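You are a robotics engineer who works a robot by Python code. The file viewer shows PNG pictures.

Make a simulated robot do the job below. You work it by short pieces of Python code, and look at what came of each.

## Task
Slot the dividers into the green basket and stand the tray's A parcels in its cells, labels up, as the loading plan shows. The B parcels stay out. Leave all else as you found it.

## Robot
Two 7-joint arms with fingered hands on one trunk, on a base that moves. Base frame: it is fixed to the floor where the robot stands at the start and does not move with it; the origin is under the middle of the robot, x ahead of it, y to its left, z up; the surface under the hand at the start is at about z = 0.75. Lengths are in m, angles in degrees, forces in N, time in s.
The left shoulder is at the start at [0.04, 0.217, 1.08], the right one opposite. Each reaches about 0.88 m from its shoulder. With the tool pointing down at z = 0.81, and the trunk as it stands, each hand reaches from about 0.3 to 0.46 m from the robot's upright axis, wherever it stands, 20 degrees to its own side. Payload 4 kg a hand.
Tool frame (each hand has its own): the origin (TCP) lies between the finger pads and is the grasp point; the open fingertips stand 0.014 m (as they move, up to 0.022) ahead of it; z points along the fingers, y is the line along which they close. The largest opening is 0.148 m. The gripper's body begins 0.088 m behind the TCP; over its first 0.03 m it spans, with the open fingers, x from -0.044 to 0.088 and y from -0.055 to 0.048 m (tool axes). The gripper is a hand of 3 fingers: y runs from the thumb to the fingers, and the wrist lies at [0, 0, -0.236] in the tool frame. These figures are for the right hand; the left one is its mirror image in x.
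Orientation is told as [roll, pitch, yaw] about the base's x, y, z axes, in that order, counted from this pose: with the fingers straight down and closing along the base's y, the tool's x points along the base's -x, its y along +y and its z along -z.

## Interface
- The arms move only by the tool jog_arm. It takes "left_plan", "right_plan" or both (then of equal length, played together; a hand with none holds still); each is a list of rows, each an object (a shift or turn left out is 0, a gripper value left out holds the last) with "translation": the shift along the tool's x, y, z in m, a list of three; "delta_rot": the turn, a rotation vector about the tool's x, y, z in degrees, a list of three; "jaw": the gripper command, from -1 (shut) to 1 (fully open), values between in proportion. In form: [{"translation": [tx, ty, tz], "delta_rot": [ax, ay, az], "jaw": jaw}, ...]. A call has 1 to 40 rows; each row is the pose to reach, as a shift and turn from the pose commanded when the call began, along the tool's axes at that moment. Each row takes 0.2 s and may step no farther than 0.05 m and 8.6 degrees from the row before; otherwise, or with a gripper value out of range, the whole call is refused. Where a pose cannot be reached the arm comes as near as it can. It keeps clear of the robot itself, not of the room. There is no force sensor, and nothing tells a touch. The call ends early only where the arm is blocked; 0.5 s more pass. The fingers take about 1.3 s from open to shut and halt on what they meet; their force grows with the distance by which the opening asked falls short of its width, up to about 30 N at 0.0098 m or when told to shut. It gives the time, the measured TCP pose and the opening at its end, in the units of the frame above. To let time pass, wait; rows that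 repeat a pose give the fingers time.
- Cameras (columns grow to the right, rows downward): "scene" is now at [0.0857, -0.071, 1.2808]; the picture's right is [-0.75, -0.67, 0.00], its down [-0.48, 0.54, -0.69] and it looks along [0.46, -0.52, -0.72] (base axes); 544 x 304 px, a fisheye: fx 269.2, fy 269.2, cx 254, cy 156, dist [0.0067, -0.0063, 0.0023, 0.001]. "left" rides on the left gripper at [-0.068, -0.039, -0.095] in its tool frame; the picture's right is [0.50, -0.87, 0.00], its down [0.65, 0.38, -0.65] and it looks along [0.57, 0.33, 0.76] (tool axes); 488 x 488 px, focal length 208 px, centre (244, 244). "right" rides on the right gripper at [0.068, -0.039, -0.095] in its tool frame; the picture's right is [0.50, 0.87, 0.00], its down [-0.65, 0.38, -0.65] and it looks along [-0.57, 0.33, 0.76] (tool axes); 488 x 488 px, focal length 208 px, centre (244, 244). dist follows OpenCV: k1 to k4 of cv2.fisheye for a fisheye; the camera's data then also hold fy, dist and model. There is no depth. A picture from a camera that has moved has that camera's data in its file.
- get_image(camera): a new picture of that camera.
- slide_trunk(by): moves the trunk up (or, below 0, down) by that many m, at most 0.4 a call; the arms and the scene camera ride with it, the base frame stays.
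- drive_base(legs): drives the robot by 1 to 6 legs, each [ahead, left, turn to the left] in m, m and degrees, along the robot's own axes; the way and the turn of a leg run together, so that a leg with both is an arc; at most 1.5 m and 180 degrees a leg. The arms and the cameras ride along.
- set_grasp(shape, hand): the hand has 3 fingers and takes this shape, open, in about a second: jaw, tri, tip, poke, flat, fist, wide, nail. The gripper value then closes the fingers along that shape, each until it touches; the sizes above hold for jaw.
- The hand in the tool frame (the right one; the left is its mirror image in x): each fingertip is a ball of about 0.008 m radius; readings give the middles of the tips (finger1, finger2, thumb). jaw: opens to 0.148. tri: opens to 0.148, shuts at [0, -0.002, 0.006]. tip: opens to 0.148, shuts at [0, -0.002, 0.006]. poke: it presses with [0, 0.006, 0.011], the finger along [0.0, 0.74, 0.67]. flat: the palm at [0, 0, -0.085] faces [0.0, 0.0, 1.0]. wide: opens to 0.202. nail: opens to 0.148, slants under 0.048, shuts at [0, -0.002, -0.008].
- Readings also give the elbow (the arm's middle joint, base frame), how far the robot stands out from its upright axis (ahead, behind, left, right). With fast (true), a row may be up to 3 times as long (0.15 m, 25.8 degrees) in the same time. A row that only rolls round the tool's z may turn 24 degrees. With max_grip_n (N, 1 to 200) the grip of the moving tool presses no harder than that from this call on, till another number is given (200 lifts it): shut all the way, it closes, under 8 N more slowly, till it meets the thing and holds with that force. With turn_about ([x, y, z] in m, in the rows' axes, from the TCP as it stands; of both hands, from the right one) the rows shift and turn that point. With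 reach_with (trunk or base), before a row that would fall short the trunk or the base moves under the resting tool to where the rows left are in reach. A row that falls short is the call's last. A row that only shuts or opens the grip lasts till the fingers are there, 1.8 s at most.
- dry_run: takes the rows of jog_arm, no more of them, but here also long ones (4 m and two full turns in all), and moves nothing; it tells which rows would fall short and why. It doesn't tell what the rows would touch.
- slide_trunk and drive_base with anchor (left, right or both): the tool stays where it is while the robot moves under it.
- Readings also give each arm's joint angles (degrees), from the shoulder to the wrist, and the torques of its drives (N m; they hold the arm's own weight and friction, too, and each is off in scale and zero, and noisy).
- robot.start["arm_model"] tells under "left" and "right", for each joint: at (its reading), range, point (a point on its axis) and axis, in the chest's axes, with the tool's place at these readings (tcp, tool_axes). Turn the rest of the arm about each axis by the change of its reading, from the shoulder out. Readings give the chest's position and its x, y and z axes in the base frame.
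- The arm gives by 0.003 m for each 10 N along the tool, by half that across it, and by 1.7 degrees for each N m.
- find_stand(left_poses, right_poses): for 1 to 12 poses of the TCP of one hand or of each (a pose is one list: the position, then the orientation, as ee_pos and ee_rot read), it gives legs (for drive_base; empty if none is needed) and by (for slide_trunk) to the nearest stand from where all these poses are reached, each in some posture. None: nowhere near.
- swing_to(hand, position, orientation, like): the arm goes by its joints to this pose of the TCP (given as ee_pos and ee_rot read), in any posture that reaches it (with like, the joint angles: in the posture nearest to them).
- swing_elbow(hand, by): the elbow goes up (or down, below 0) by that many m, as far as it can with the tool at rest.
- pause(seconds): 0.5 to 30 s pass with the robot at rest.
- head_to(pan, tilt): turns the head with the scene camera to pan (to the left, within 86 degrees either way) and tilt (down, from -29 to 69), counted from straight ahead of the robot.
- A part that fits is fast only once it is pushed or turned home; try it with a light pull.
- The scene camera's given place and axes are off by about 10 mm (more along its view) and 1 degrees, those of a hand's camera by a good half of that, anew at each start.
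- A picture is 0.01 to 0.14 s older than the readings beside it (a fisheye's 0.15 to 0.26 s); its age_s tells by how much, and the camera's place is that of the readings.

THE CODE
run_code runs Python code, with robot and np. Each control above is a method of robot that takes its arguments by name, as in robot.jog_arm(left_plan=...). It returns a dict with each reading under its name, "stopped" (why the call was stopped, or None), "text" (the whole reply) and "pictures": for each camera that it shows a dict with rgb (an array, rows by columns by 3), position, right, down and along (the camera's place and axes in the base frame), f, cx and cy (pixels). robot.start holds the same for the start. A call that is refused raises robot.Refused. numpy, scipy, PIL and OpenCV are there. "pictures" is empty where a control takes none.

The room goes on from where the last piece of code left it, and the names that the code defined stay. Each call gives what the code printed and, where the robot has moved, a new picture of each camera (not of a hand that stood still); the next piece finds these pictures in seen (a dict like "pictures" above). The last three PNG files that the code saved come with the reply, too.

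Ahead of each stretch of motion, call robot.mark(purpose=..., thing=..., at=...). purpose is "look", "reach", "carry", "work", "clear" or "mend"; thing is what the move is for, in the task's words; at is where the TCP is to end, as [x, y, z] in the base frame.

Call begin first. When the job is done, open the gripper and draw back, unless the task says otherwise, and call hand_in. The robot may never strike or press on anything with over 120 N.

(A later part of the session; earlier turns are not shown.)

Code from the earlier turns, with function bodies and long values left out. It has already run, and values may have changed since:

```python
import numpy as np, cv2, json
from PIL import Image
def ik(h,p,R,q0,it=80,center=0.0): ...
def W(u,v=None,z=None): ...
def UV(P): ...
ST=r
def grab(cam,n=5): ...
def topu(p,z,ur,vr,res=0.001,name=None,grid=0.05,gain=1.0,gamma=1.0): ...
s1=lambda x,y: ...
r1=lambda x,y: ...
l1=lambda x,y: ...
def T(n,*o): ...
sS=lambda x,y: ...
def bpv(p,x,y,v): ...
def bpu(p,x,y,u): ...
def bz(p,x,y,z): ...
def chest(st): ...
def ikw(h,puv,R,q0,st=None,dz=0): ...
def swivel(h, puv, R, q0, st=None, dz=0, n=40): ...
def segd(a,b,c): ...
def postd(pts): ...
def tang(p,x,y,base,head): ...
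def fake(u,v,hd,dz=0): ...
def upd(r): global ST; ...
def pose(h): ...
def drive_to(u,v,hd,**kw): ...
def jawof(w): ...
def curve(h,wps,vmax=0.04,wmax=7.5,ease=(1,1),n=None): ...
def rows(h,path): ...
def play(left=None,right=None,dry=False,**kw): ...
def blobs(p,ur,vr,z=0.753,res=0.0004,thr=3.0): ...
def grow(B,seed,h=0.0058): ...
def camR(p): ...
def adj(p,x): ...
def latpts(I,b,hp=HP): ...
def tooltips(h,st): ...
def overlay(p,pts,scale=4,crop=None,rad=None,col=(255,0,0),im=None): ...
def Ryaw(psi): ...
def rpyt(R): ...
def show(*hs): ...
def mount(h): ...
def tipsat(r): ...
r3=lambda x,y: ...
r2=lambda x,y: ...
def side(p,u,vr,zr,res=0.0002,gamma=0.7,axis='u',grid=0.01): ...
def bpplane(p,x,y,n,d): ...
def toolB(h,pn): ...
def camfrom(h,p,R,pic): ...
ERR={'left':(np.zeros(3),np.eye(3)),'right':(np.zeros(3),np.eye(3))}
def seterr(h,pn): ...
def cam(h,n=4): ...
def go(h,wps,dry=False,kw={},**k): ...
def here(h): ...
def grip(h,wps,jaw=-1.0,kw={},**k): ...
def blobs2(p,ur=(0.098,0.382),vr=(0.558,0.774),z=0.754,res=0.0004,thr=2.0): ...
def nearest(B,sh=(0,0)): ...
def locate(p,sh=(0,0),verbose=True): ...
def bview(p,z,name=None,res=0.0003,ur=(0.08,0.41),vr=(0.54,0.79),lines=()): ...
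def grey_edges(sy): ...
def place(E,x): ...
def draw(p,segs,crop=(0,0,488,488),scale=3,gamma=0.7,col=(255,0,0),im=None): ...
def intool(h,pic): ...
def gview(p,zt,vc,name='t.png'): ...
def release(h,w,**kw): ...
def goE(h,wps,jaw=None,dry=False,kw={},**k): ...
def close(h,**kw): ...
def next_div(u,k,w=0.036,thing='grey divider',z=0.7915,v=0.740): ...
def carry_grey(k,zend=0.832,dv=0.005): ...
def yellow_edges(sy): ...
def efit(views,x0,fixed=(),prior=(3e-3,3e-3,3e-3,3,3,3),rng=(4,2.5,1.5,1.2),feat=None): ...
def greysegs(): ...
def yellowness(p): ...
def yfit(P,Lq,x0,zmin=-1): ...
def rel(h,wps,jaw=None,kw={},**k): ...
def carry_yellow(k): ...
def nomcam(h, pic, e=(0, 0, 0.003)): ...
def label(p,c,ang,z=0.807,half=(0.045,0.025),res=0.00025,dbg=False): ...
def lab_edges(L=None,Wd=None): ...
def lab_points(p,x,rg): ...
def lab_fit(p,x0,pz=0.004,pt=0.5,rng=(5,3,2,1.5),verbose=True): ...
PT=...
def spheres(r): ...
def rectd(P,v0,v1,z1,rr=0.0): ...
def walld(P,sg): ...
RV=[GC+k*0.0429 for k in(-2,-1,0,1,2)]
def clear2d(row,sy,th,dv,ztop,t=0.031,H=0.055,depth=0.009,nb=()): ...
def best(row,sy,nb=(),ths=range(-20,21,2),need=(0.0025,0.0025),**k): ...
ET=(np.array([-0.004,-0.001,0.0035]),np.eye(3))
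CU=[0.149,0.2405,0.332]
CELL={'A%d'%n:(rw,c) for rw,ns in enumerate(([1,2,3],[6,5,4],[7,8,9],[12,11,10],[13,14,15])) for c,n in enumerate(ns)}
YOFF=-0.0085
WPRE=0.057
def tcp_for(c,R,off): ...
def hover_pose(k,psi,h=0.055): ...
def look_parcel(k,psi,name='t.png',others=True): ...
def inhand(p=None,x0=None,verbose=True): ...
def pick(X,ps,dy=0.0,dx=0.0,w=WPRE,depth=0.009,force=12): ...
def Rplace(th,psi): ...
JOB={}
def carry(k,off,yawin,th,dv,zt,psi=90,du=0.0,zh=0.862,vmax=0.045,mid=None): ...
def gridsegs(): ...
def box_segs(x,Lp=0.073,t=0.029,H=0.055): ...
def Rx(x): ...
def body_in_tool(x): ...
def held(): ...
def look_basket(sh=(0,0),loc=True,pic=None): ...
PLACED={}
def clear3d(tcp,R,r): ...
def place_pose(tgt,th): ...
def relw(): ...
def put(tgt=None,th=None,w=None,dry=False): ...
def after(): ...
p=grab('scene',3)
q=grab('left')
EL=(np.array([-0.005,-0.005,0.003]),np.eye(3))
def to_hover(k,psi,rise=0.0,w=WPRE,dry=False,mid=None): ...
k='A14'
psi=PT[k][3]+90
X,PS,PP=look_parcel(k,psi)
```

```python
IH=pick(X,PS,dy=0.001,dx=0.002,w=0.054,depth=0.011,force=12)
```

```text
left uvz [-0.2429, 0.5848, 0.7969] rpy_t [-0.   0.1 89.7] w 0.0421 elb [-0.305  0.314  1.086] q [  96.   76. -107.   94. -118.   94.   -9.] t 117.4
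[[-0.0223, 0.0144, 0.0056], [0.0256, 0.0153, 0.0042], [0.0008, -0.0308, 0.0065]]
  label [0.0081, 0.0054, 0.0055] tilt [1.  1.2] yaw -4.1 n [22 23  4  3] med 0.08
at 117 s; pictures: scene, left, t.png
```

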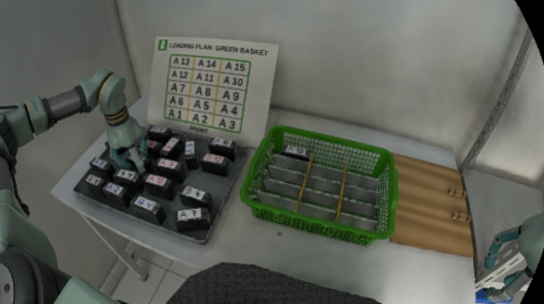

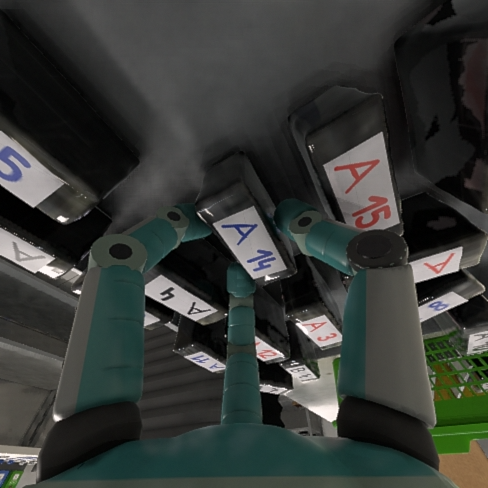

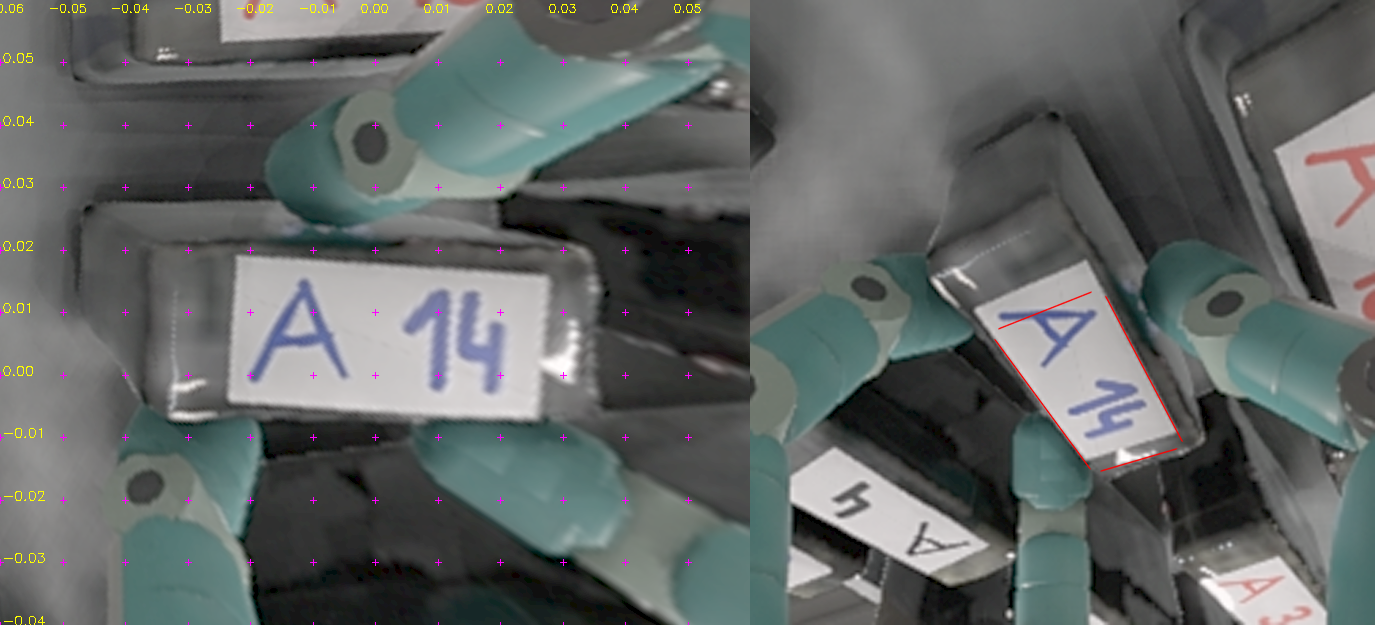

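```python
def inhand(p=None,x0=None,verbose=True,z0=0.005):
    pic=p or grab('left'); q=intool('left',pic)
    if x0 is None:
        best=None
        d=label(q,(0,0.0075),0,z0,half=(0.036,0.016)); a0=d['ang'] if d else 0; c0=d['c'][:2] if d else (0,0.0075)
        for cx,cy,a in [(c0[0],c0[1],a0)]+[(cx,0.007,a) for cx in(-0.003,0,0.003) for a in(-2,2)]:
            try:
                x=lab_fit(q,[cx,cy,z0,0,0,0,a],pz=0.002,pt=3,rng=(4,3,2,1.5),verbose=False); n=np.bincount([m[0] for m in lab_points(q,x,1.0)],minlength=4); sc=n.sum()+n.min()
                if best is None or sc>best[0]: best=(sc,x)
            except Exception as e: pass
        x0=best[1].copy(); x0[6]+=x0[5]; x0[3:6]=0; x0[2]=z0
    x=lab_fit(q,x0,pz=0.002,pt=3,rng=(4,3,2,1.5),verbose=verbose); return x,q
def show_in(x,q,name='t.png'):
    a=topu(q,x[2],(-0.06,0.06),(-0.04,0.06),0.00016,None,0.01,gamma=0.5)
    b=draw(q,place(lab_edges(),x),(130,110,360,340),a.shape[0]/230,gamma=0.55)
    n=min(a.shape[0],b.shape[0]); Image.fromarray(np.hstack([a[:n],b[:n]])).save(name)
IH,q=inhand(); show_in(IH,q)
```

```text
label [0.0022, 0.0057, 0.0054] tilt [0.3 0.1] yaw -3.8 n [24 24 11 14] med 0.07
at 117 s; pictures: t.png
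```

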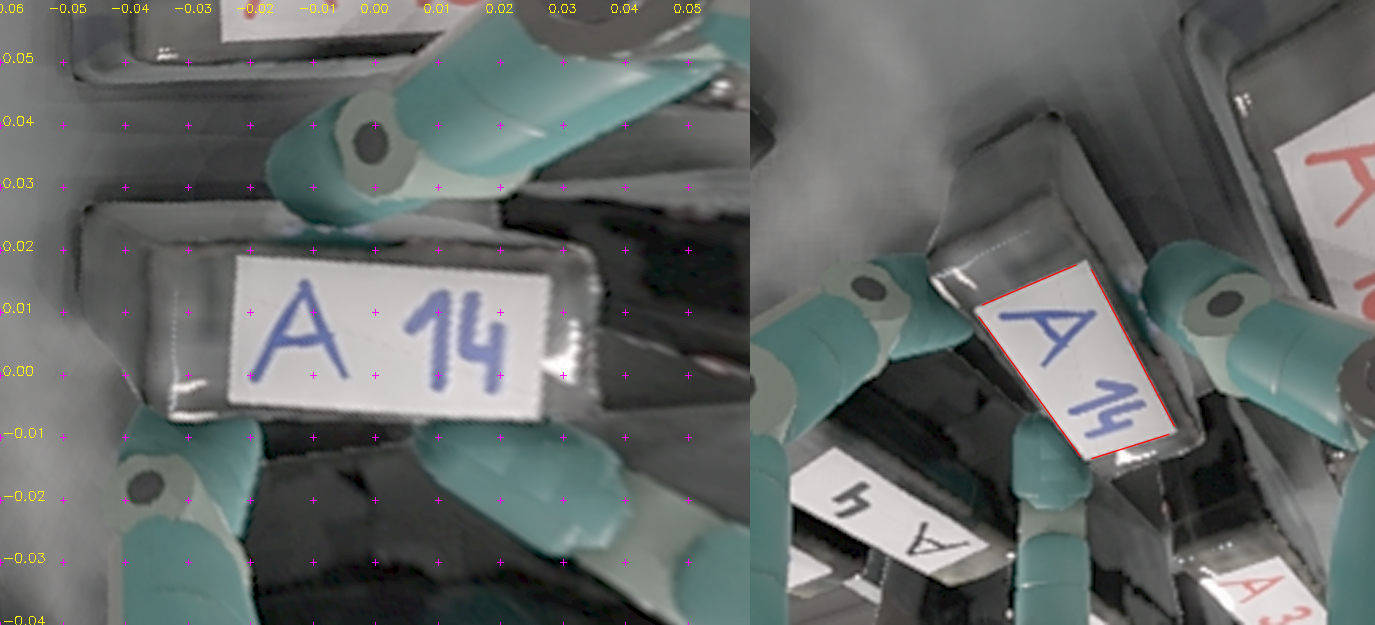

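```python
def look_basket(sh=(0,0),loc=True,pic=None):
    p=cam('left') if pic is None else pic
    if loc: p=locate(p,sh); seterr('left',p)
    x,q=inhand(p,JOB['x']); print('  in-hand change mm/deg',((x-JOB['x'])[:3]*1000).round(1),(x-JOB['x'])[3:6].round(1),ST['left_fingertips']); JOB['x']=x
    xb=held(); print('  held',xb.round(4).tolist(),'target',JOB['tgt'].round(4).tolist())
    a=draw(p,gridsegs(),(40,60,400,400),2.4,gamma=0.6,col=(0,200,255))
    cr=(165,115,325,300); b=draw(p,box_segs(xb,H=JOB['H']),cr,816/185,gamma=0.5)
    n=min(a.shape[0],b.shape[0]); Image.fromarray(np.hstack([a[:n],b[:n]])).save('t.png'); return p
carry('A14',off=(0.0,-0.007,-0.0054),yawin=-0.7,th=-13.5,dv=-0.0065,zt=0.821)
JOB.update(bo=(-0.0022,0.001,3.0),x=IH,H=0.0485)
p=look_basket()
put(dry=True)
```

```text
left uvz [0.2486, 0.7424, 0.8511] rpy_t [-13.4  -0.2  90.6] w 0.0382 elb [0.002 0.552 1.098] q [  92.   12.  -94.   78. -131.   99.   39.] t 121.5
locate: n 59 of 65 rms 0.25 shift mm [-2.538  2.339 -0.145] deg [-0.103  0.122  0.001] i -22.0 20.0 j -11.0 16.0
left tool in basket frame [0.2409, 0.7396, 0.8538] [-13.3   -0.32  90.65] err mm [-7.749 -2.839  2.739] [-0.103  0.122  0.001]
  label [0.0028, 0.0071, 0.0069] tilt [-3.6  1.1] yaw -2.4 n [24 23 10 13] med 0.08
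  in-hand change mm/deg [0.6 1.4 1.5] [-3.9  1.   1.4] [[-0.0134, 0.0133, 0.003], [0.0137, 0.0124, 0.0017], [0.0004, -0.0303, 0.0057]]
  held [0.2415, 0.746, 0.8624, 9.6427, 1.3301, 1.3501] target [0.2405, 0.7445, 0.821]
  tcp [0.2399, 0.7387, 0.812] [-17.2   0.8  89.1] w 0.0489 clear {'wall': 2.4, 'side': 95.4, 'div': -1.9}
at 121 s; pictures: scene, left, t.png
```

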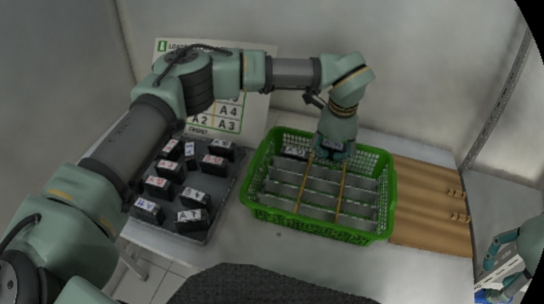

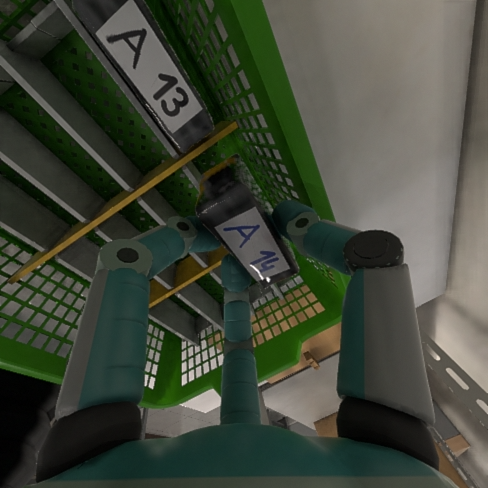

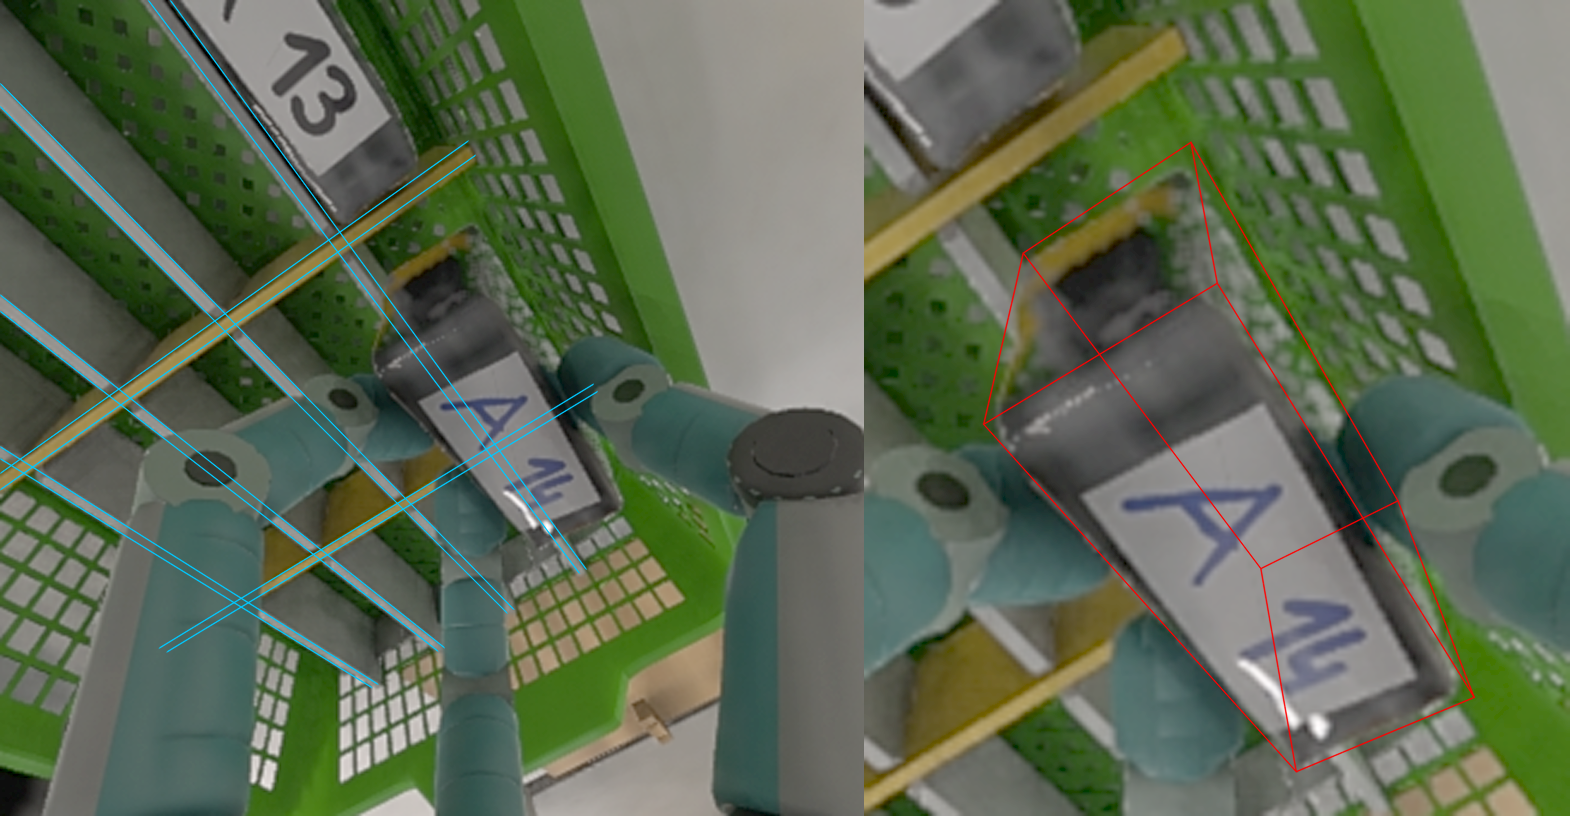

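```python
def bottom(tgt,th):
    # front and back faces (v) at the parcel's bottom and at the divider's top
    a=np.radians(-th); H=JOB['H']; t=JOB.get('t',0.029)/2; rw,c=CELL[JOB['k']]
    vb=tgt[1]+H*np.sin(a); zb=tgt[2]-H*np.cos(a)-t*abs(np.sin(a)); vd=tgt[1]+(tgt[2]-0.7943)*np.tan(a)
    return 'bottom centre dv %.1f z above floor %.1f; at divider top gaps front %.1f back %.1f'%((vb-RV[rw])*1000,(zb-0.7548)*1000,(vd-t/np.cos(a)-(RV[rw]-0.0195))*1000,((RV[rw]+0.0195)-vd-t/np.cos(a))*1000)
for tg,th in(((0.2405,0.7445,0.821),-10),((0.2405,0.7455,0.822),-10),((0.2405,0.745,0.823),-11),((0.2405,0.746,0.823),-9)):
    print(tg,th,bottom(tg,th)); put(tg,th,dry=True)
```

```text
(0.2405, 0.7445, 0.821) -10 bottom centre dv 1.9 z above floor 15.9; at divider top gaps front 3.0 back 6.6
  tcp [0.2399, 0.7381, 0.8124] [-13.7   0.9  89.2] w 0.0489 clear {'wall': 2.5, 'side': 95.4, 'div': -0.3}
(0.2405, 0.7455, 0.822) -10 bottom centre dv 2.9 z above floor 16.9; at divider top gaps front 4.2 back 5.4
  tcp [0.2399, 0.7391, 0.8134] [-13.7   0.9  89.2] w 0.0489 clear {'wall': 1.6, 'side': 95.4, 'div': 0.3}
(0.2405, 0.745, 0.823) -11 bottom centre dv 3.3 z above floor 17.8; at divider top gaps front 4.3 back 5.1
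  tcp [0.2399, 0.7388, 0.8143] [-14.7   0.9  89.2] w 0.0489 clear {'wall': 2.3, 'side': 95.4, 'div': 0.9}
(0.2405, 0.746, 0.823) -9 bottom centre dv 2.6 z above floor 18.0; at divider top gaps front 4.4 back 5.3
  tcp [0.2399, 0.7395, 0.8145] [-12.7   0.9  89.2] w 0.0489 clear {'wall': 1.4, 'side': 95.4, 'div': 1.6}
at 121 s; pictures: none, as the robot has not moved
```

```python
def put(tgt=None,th=None,w=None,dry=False):
    tgt=JOB['tgt'] if tgt is None else np.array(tgt); th=JOB['th'] if th is None else th; w=w or relw()
    t,R=place_pose(tgt,th); print('  tcp',t.round(4).tolist(),rpyt(R).round(1),'w',round(w,4),'clear',clear3d(t,R,w/2+0.008),bottom(tgt,th))
    if dry: return
    h0=here('left'); E=ERR['left']
    goE('left',[(np.r_[t[:2],h0[2]-0.012],R,None,E),(t,R,None,E)],vmax=0.014,wmax=3,ease=(1,1.5))
    robot.mark(purpose='clear',thing='parcel '+JOB['k'],at=W(t).tolist())
    release('left',w)
    return after()
p=put((0.2405,0.745,0.823),-10.5)
```

```text
tcp [0.2399, 0.7387, 0.8143] [-14.2   0.9  89.2] w 0.0489 clear {'wall': 2.3, 'side': 95.4, 'div': 1.2} bottom centre dv 2.8 z above floor 17.9; at divider top gaps front 4.1 back 5.4
left uvz [0.2439, 0.7431, 0.814] rpy_t [-14.4   1.   89.7] w 0.0383 elb [-0.007  0.55   1.07 ] q [  87.   14.  -94.   80. -134.   94.   42.] t 123.8
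left uvz [0.2438, 0.7431, 0.8143] rpy_t [-14.4   1.   89.7] w 0.0495 elb [-0.007  0.55   1.07 ] q [  87.   14.  -94.   80. -134.   94.   42.] t 125.2
  label [0.2391, 0.7548, 0.8025] tilt [ 0.3 -0.9] yaw -3.2 n [13 24 14 14] med 0.08
  cell 0.2405 0.751
at 125 s; pictures: scene, left, t0.png
```

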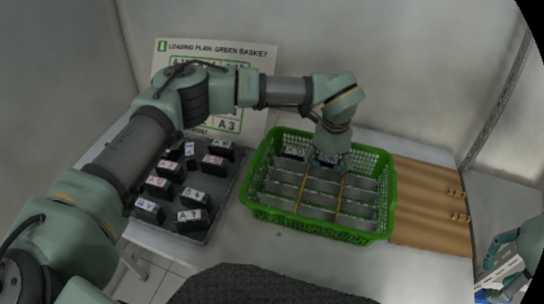

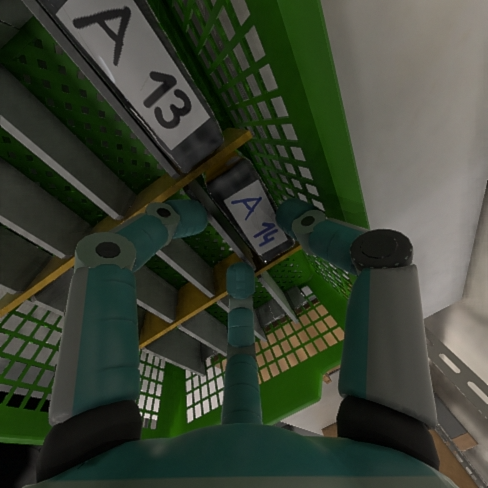

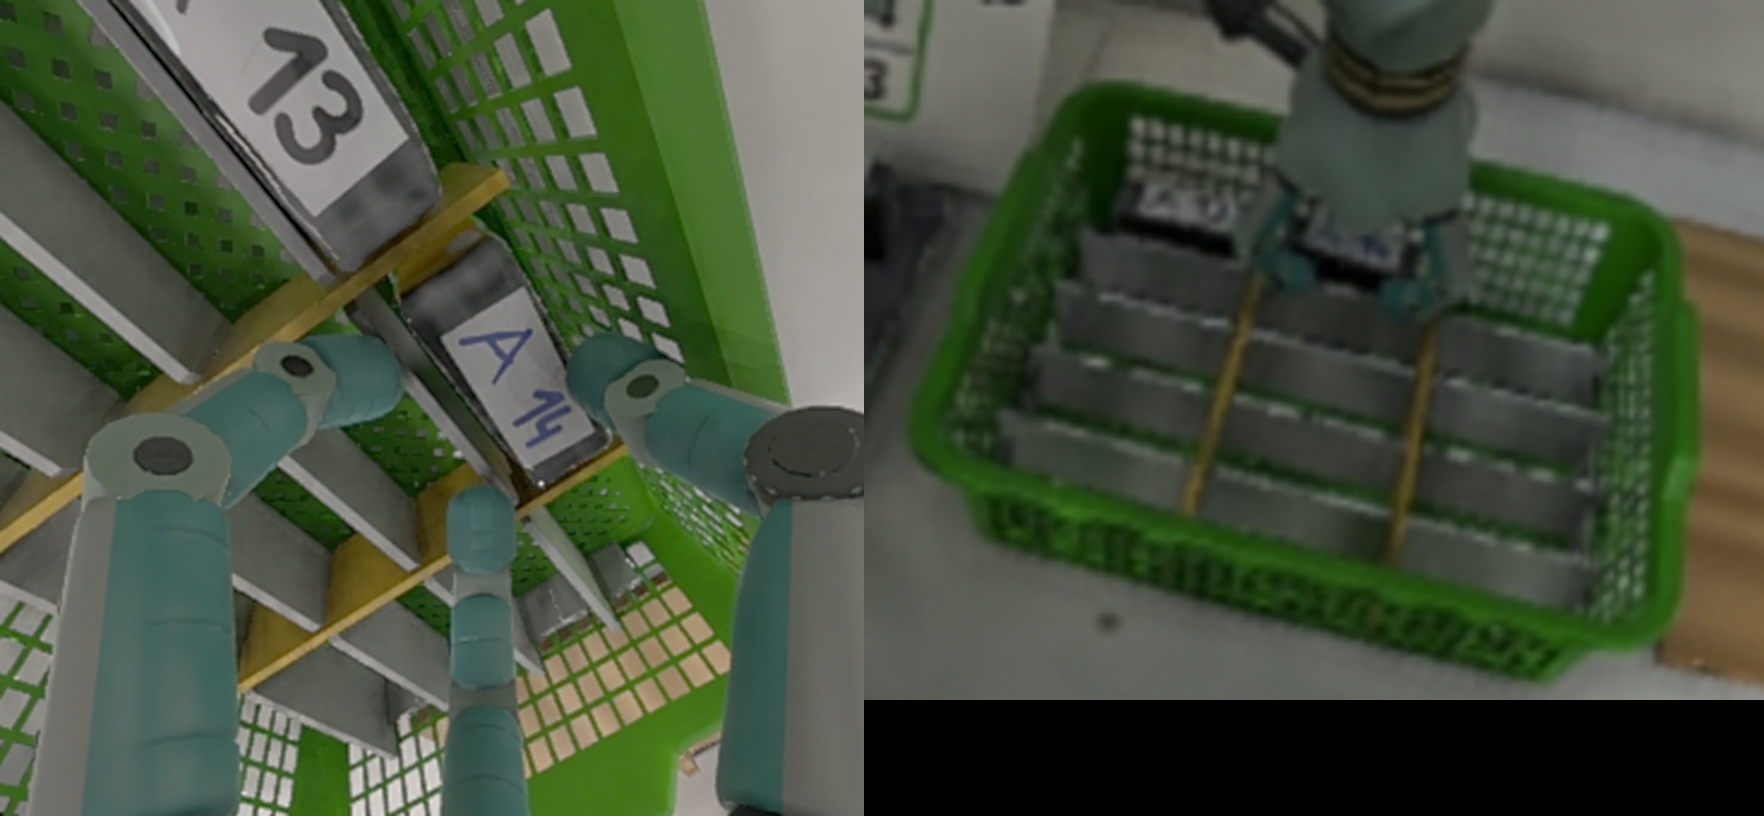

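```python
k='A15'; psi=PT[k][3]+90
r=to_hover(k,psi,rise=0.04)
X,PS,PP=look_parcel(k,psi)
```

```text
left uvz [-0.2389, 0.6458, 0.8521] rpy_t [ 0.   0.5 91.9] w 0.0568 elb [-0.281  0.368  1.111] q [ 100.   67. -104.   80. -117.  103.  -16.] t 129.4
  label [-0.2457, 0.6503, 0.8065] tilt [ 0.2 -0. ] yaw 3.1 n [24 24 14 13] med 0.1
  was (-0.2445, 0.6495, 0.806, 2.4) tcp [-0.2429, 0.6448, 0.8556]
at 129 s; pictures: scene, left, t.png
```

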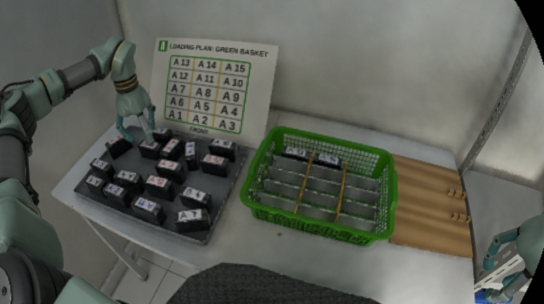

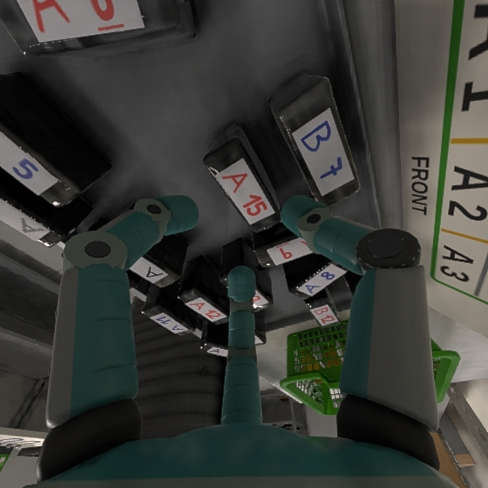

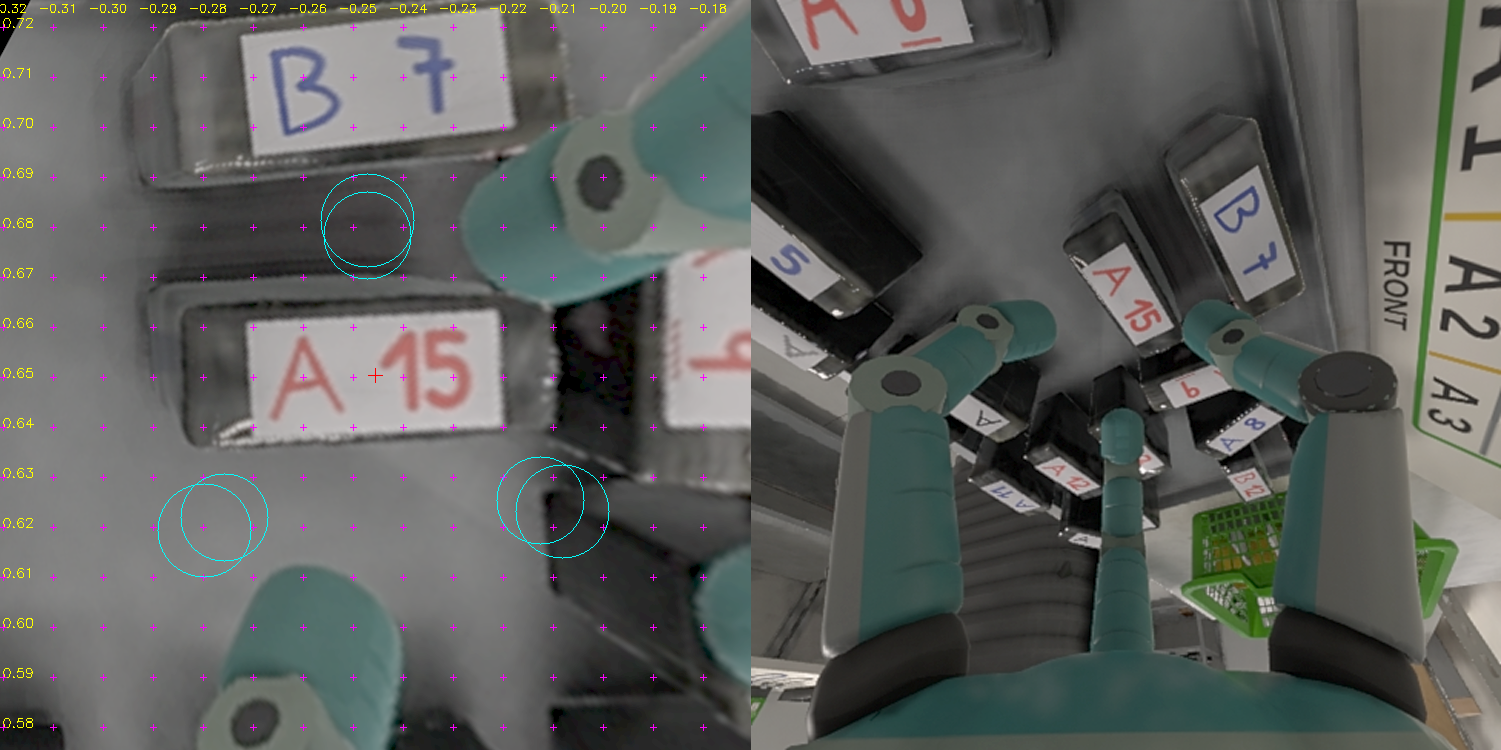

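```python
IH=pick(X,PS,dy=0.0005,dx=0.001,w=0.053,depth=0.010,force=12)
```

```text
left uvz [-0.2434, 0.6415, 0.7994] rpy_t [ 0.2 -0.1 93. ] w 0.0406 elb [-0.282  0.365  1.086] q [  92.   67. -103.   80. -116.   95.  -11.] t 131.7
[[-0.0248, 0.014, 0.006], [0.0227, 0.0134, 0.0063], [0.0004, -0.0317, 0.0065]]
  label [0.0023, 0.0065, 0.0022] tilt [ 0.2 -0.5] yaw 1.3 n [23 24 14 14] med 0.09
at 132 s; pictures: scene, left, t.png
```

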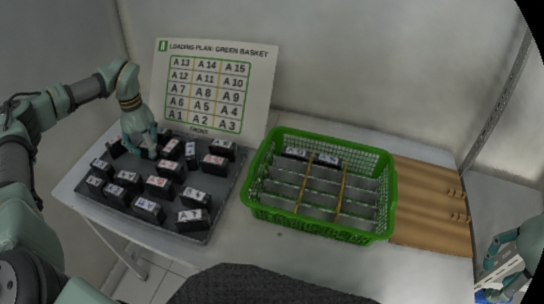

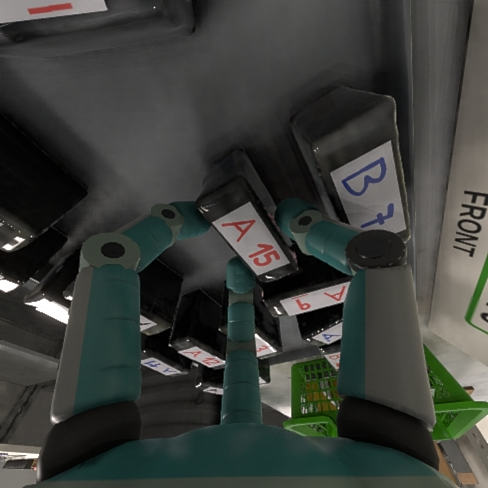

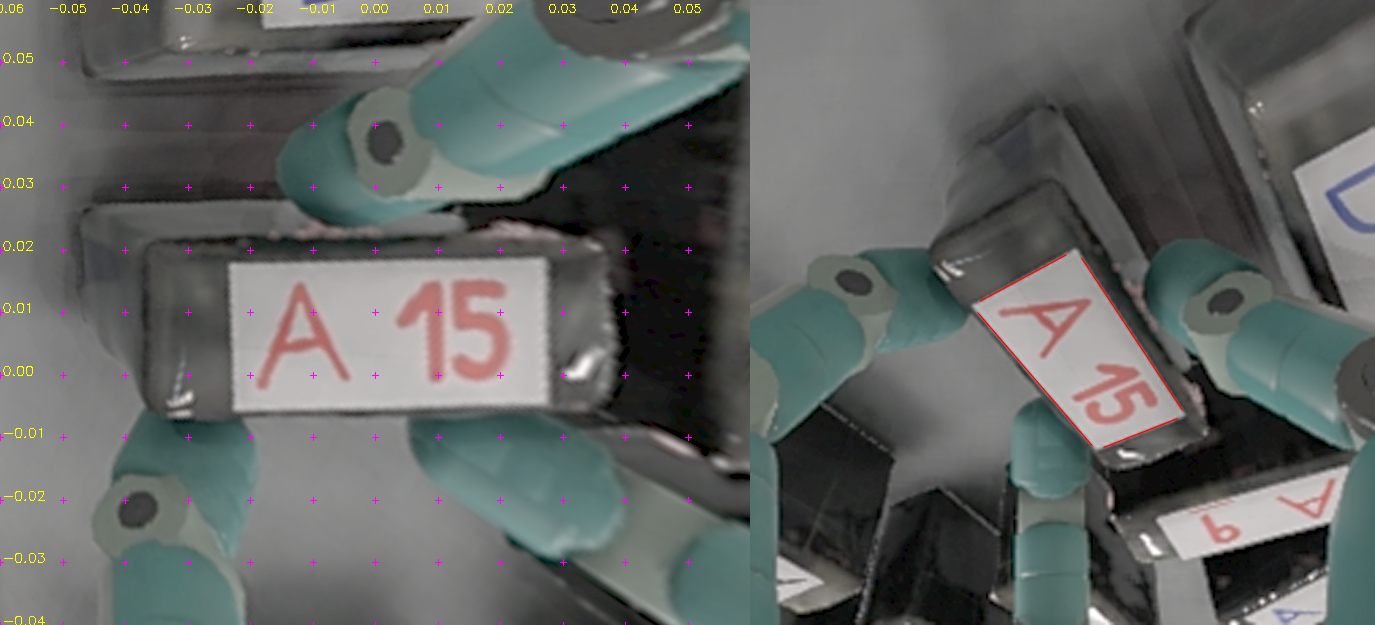

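```python
carry('A15',off=(0.0005,-0.0075,-0.0025),yawin=0.8,th=-13.5,dv=-0.0065,zt=0.821)
JOB.update(bo=(-0.0018,0.001,-0.5),x=IH,H=0.0495)
p=look_basket()
put(dry=True)
```

```text
left uvz [0.3353, 0.7439, 0.8567] rpy_t [-13.6  -0.2  89.4] w 0.0377 elb [0.088 0.549 1.101] q [  93.   -2.  -95.   64. -128.   98.   38.] t 136.6
locate: n 52 of 55 rms 0.34 shift mm [-1.141  0.458 -0.87 ] deg [-0.159  0.343 -0.053] i -13.0 14.0 j -11.0 7.0
left tool in basket frame [0.3286, 0.7391, 0.8585] [-13.44  -0.54  89.4 ] err mm [-6.756 -4.882  1.772] [-0.159  0.343 -0.053]
  label [0.0015, 0.0085, 0.0028] tilt [-2.1 -1.2] yaw -0.1 n [24 24 12 13] med 0.11
  in-hand change mm/deg [-0.7  2.1  0.7] [-2.3 -0.7 -1.4] [[-0.0174, 0.0096, 0.003], [0.015, 0.0118, 0.0042], [-0.0003, -0.031, 0.0058]]
  held [0.3285, 0.7477, 0.8634, 11.2723, -0.6486, -1.3519] target [0.332, 0.7445, 0.821]
  tcp [0.3323, 0.7361, 0.8158] [-15.7  -1.   90.8] w 0.0469 clear {'wall': 6.2, 'side': 3.9, 'div': 2.9} bottom centre dv 5.1 z above floor 14.7; at divider top gaps front 4.5 back 4.7
at 137 s; pictures: scene, left, t.png
```

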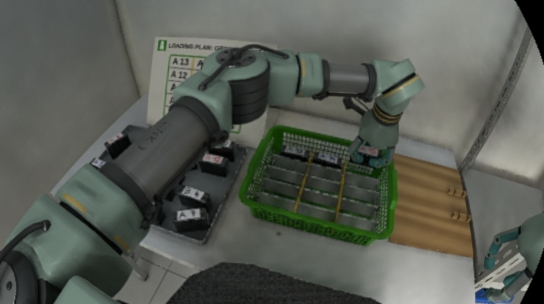

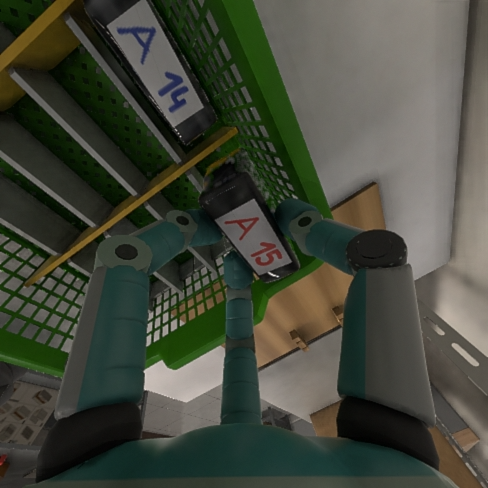

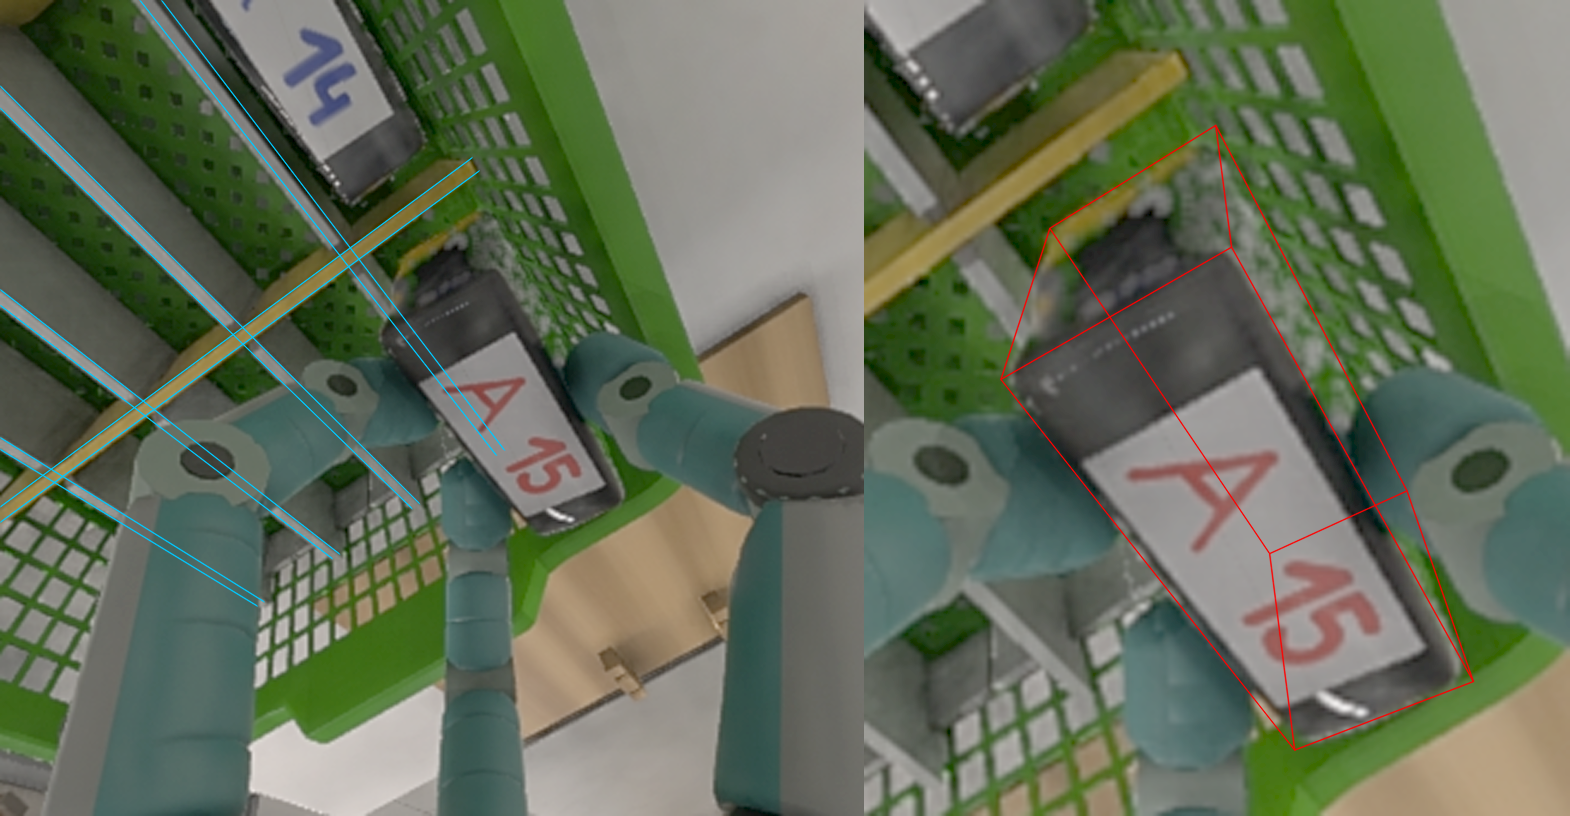

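```python
def after():
    p=cam('left'); k=JOB['k']; rw,c=CELL[k]; z=0.7548+JOB['H']
    try:
        q=locate(p); 
        if np.linalg.norm(q['position']-p['position'])<0.007: p=q
    except Exception as e: print('no locate',e)
    d=label(p,(CU[c],RV[rw]),0,z)
    try:
        x=lab_fit(p,[d['c'][0],d['c'][1],z,0,0,0,d['ang']],pz=0.003,pt=3,rng=(3,2,1.5)); PLACED[k]=tuple(float(a) for a in x[:3])
    except Exception as e: print('no fit',e); PLACED[k]=(CU[c],RV[rw],z)
    print('  cell',CU[c],round(RV[rw],4))
    a=draw(p,gridsegs(),(40,60,400,400),2.0,gamma=0.6,col=(0,200,255)); s=grab('scene',3)['rgb'][110:250,230:410]; s=cv2.resize(s,None,fx=4.5,fy=4.5,interpolation=cv2.INTER_CUBIC)
    Image.fromarray(np.hstack([a,np.pad(s,((0,a.shape[0]-s.shape[0]),(0,0),(0,0)))])).save('t0.png'); return p
put((0.331,0.7455,0.8195),-11,dry=True)
p=put((0.331,0.7455,0.8195),-11)
```

```text
tcp [0.3313, 0.7368, 0.8147] [-13.2  -1.1  90.8] w 0.0469 clear {'wall': 5.0, 'side': 4.9, 'div': 2.3} bottom centre dv 3.9 z above floor 13.3; at divider top gaps front 4.1 back 5.3
  tcp [0.3313, 0.7368, 0.8147] [-13.2  -1.1  90.8] w 0.0469 clear {'wall': 5.0, 'side': 4.9, 'div': 2.3} bottom centre dv 3.9 z above floor 13.3; at divider top gaps front 4.1 back 5.3
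left uvz [0.339, 0.7432, 0.8114] rpy_t [-13.3  -0.8  90.9] w 0.0377 elb [0.099 0.546 1.073] q [  89.   -3.  -96.   62. -130.   95.   41.] t 138.1
left uvz [0.3387, 0.7426, 0.8109] rpy_t [-13.3  -0.8  90.9] w 0.0465 elb [0.097 0.55  1.077] q [  89.   -3.  -96.   62. -130.   95.   41.] t 139.5
locate: n 41 of 44 rms 0.41 shift mm [-2.09   0.698  2.209] deg [-0.152 -0.475  0.001] i -6.0 22.0 j -3.0 7.0
  label [0.3348, 0.7516, 0.8036] tilt [-0.3 -1.3] yaw -0.7 n [13 24 14 14] med 0.08
  cell 0.332 0.751
at 139 s; pictures: scene, left, t0.png
```

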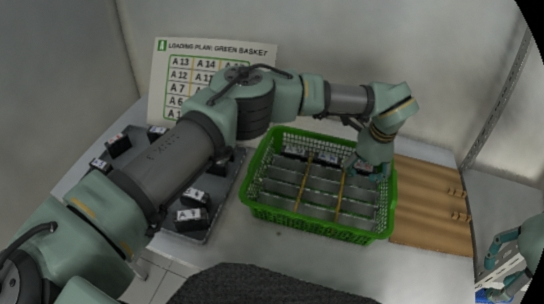

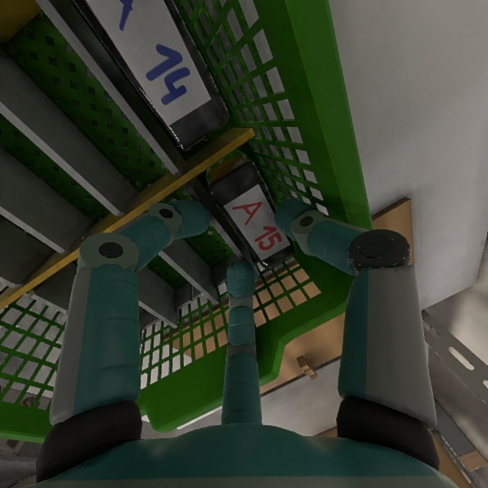

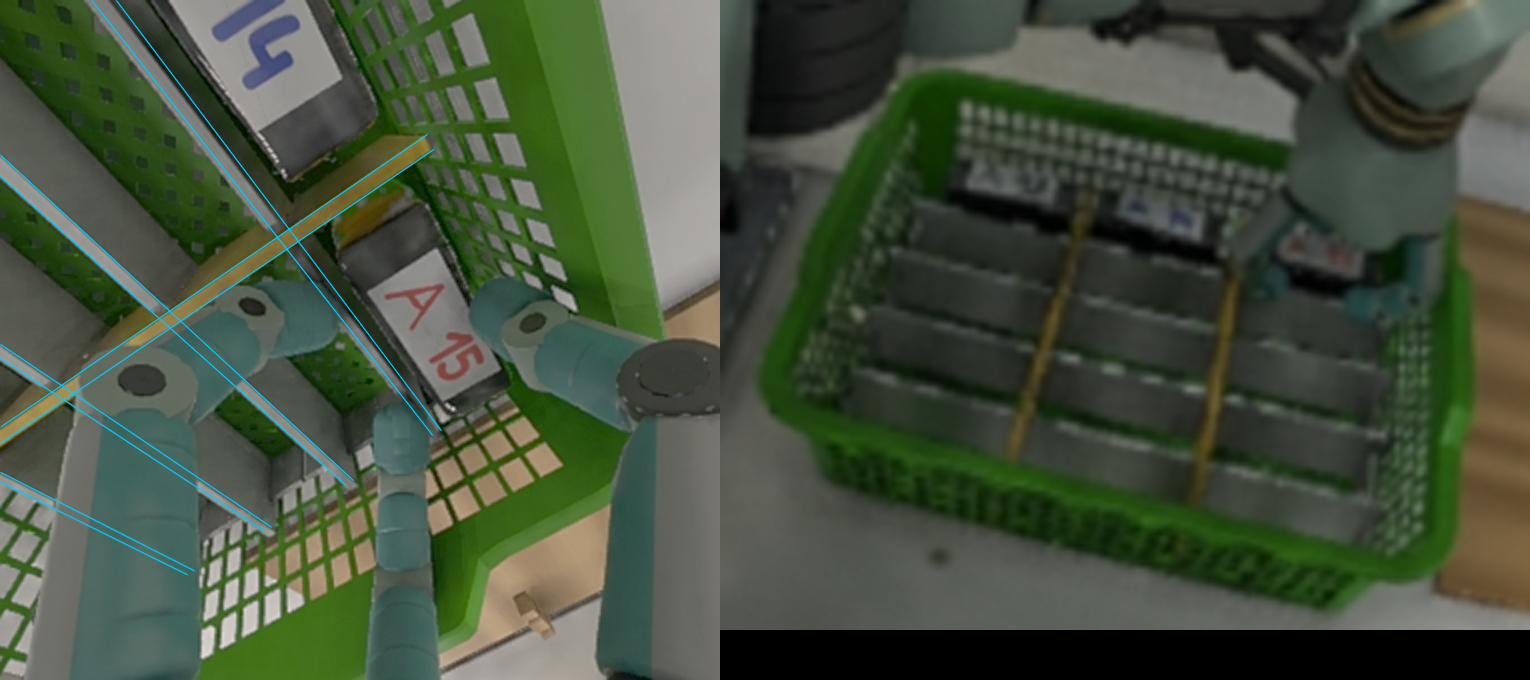

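```python
k='A3'; psi=PT[k][3]+90
r=to_hover(k,psi,rise=0.04)
X,PS,PP=look_parcel(k,psi)
```

```text
left uvz [-0.1357, 0.5877, 0.8615] rpy_t [-0.3  0.2 95.1] w 0.0567 elb [-0.292  0.347  1.108] q [ 100.   70. -100.  108. -121.  106.   11.] t 143.7
  label [-0.1388, 0.5963, 0.8136] tilt [ 0.  -0.5] yaw 4.9 n [24 24 14 14] med 0.08
  was (-0.14, 0.5955, 0.811, 5) tcp [-0.1397, 0.5867, 0.865]
at 144 s; pictures: scene, left, t.png
```

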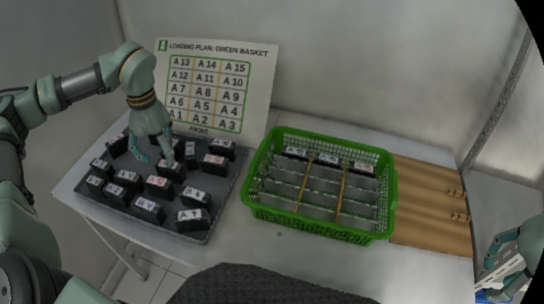

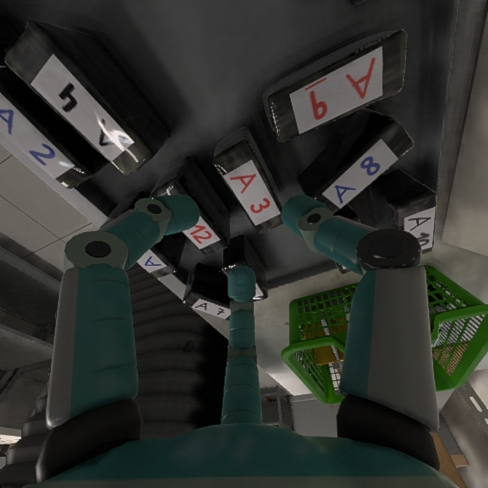

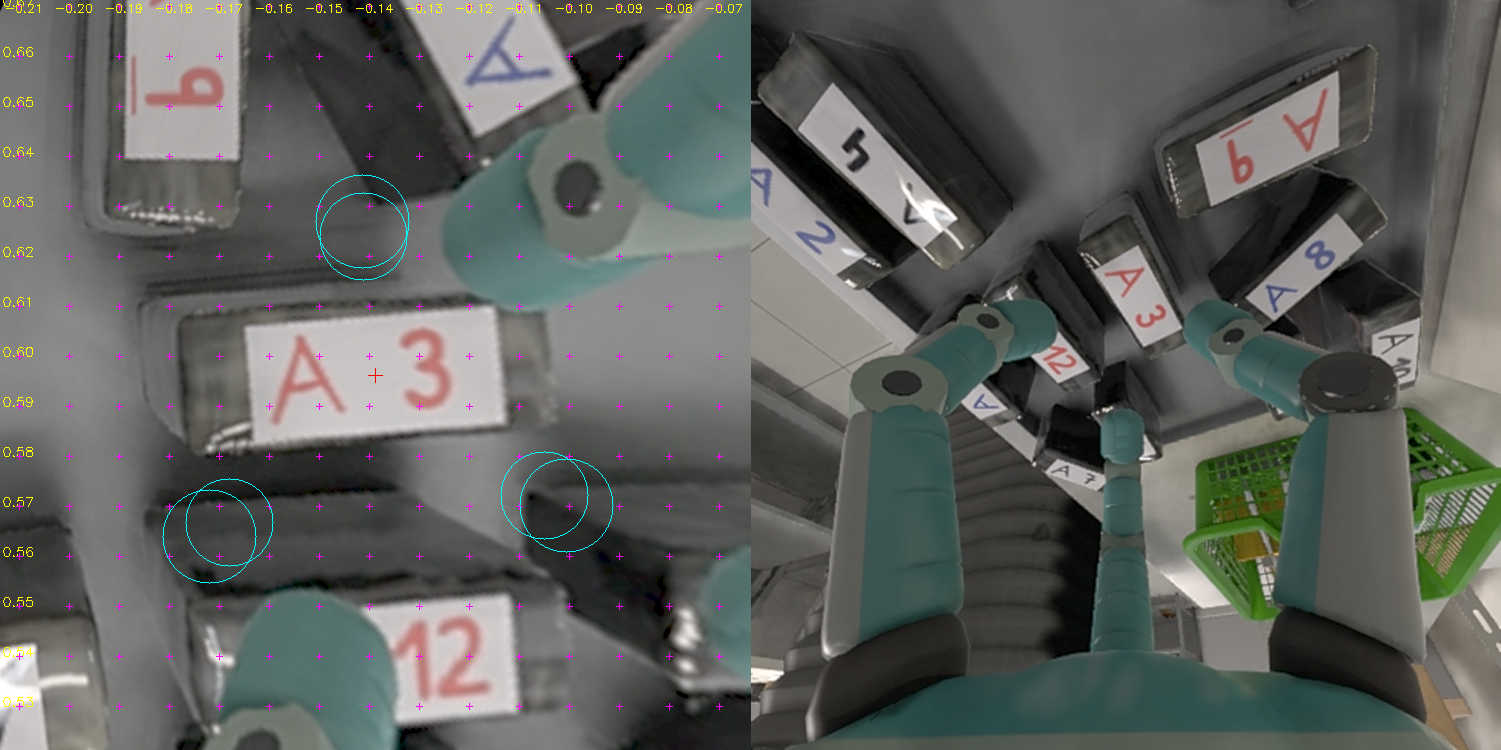

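```python
IH=pick(X,PS,dy=0.001,dx=0.002,w=0.053,depth=0.0105,force=12)
```

```text
left uvz [-0.1368, 0.5906, 0.8064] rpy_t [ 0.4 -0.1 95. ] w 0.0422 elb [-0.288  0.358  1.089] q [  92.   69. -100.  106. -122.   98.   14.] t 146.0
[[-0.0263, 0.015, 0.0057], [0.0221, 0.0145, 0.006], [-0.0004, -0.0322, 0.006]]
  label [0.0024, 0.0055, 0.003] tilt [ 0.4 -1.1] yaw 1.4 n [24 24 14 14] med 0.09
at 146 s; pictures: scene, left, t.png
```

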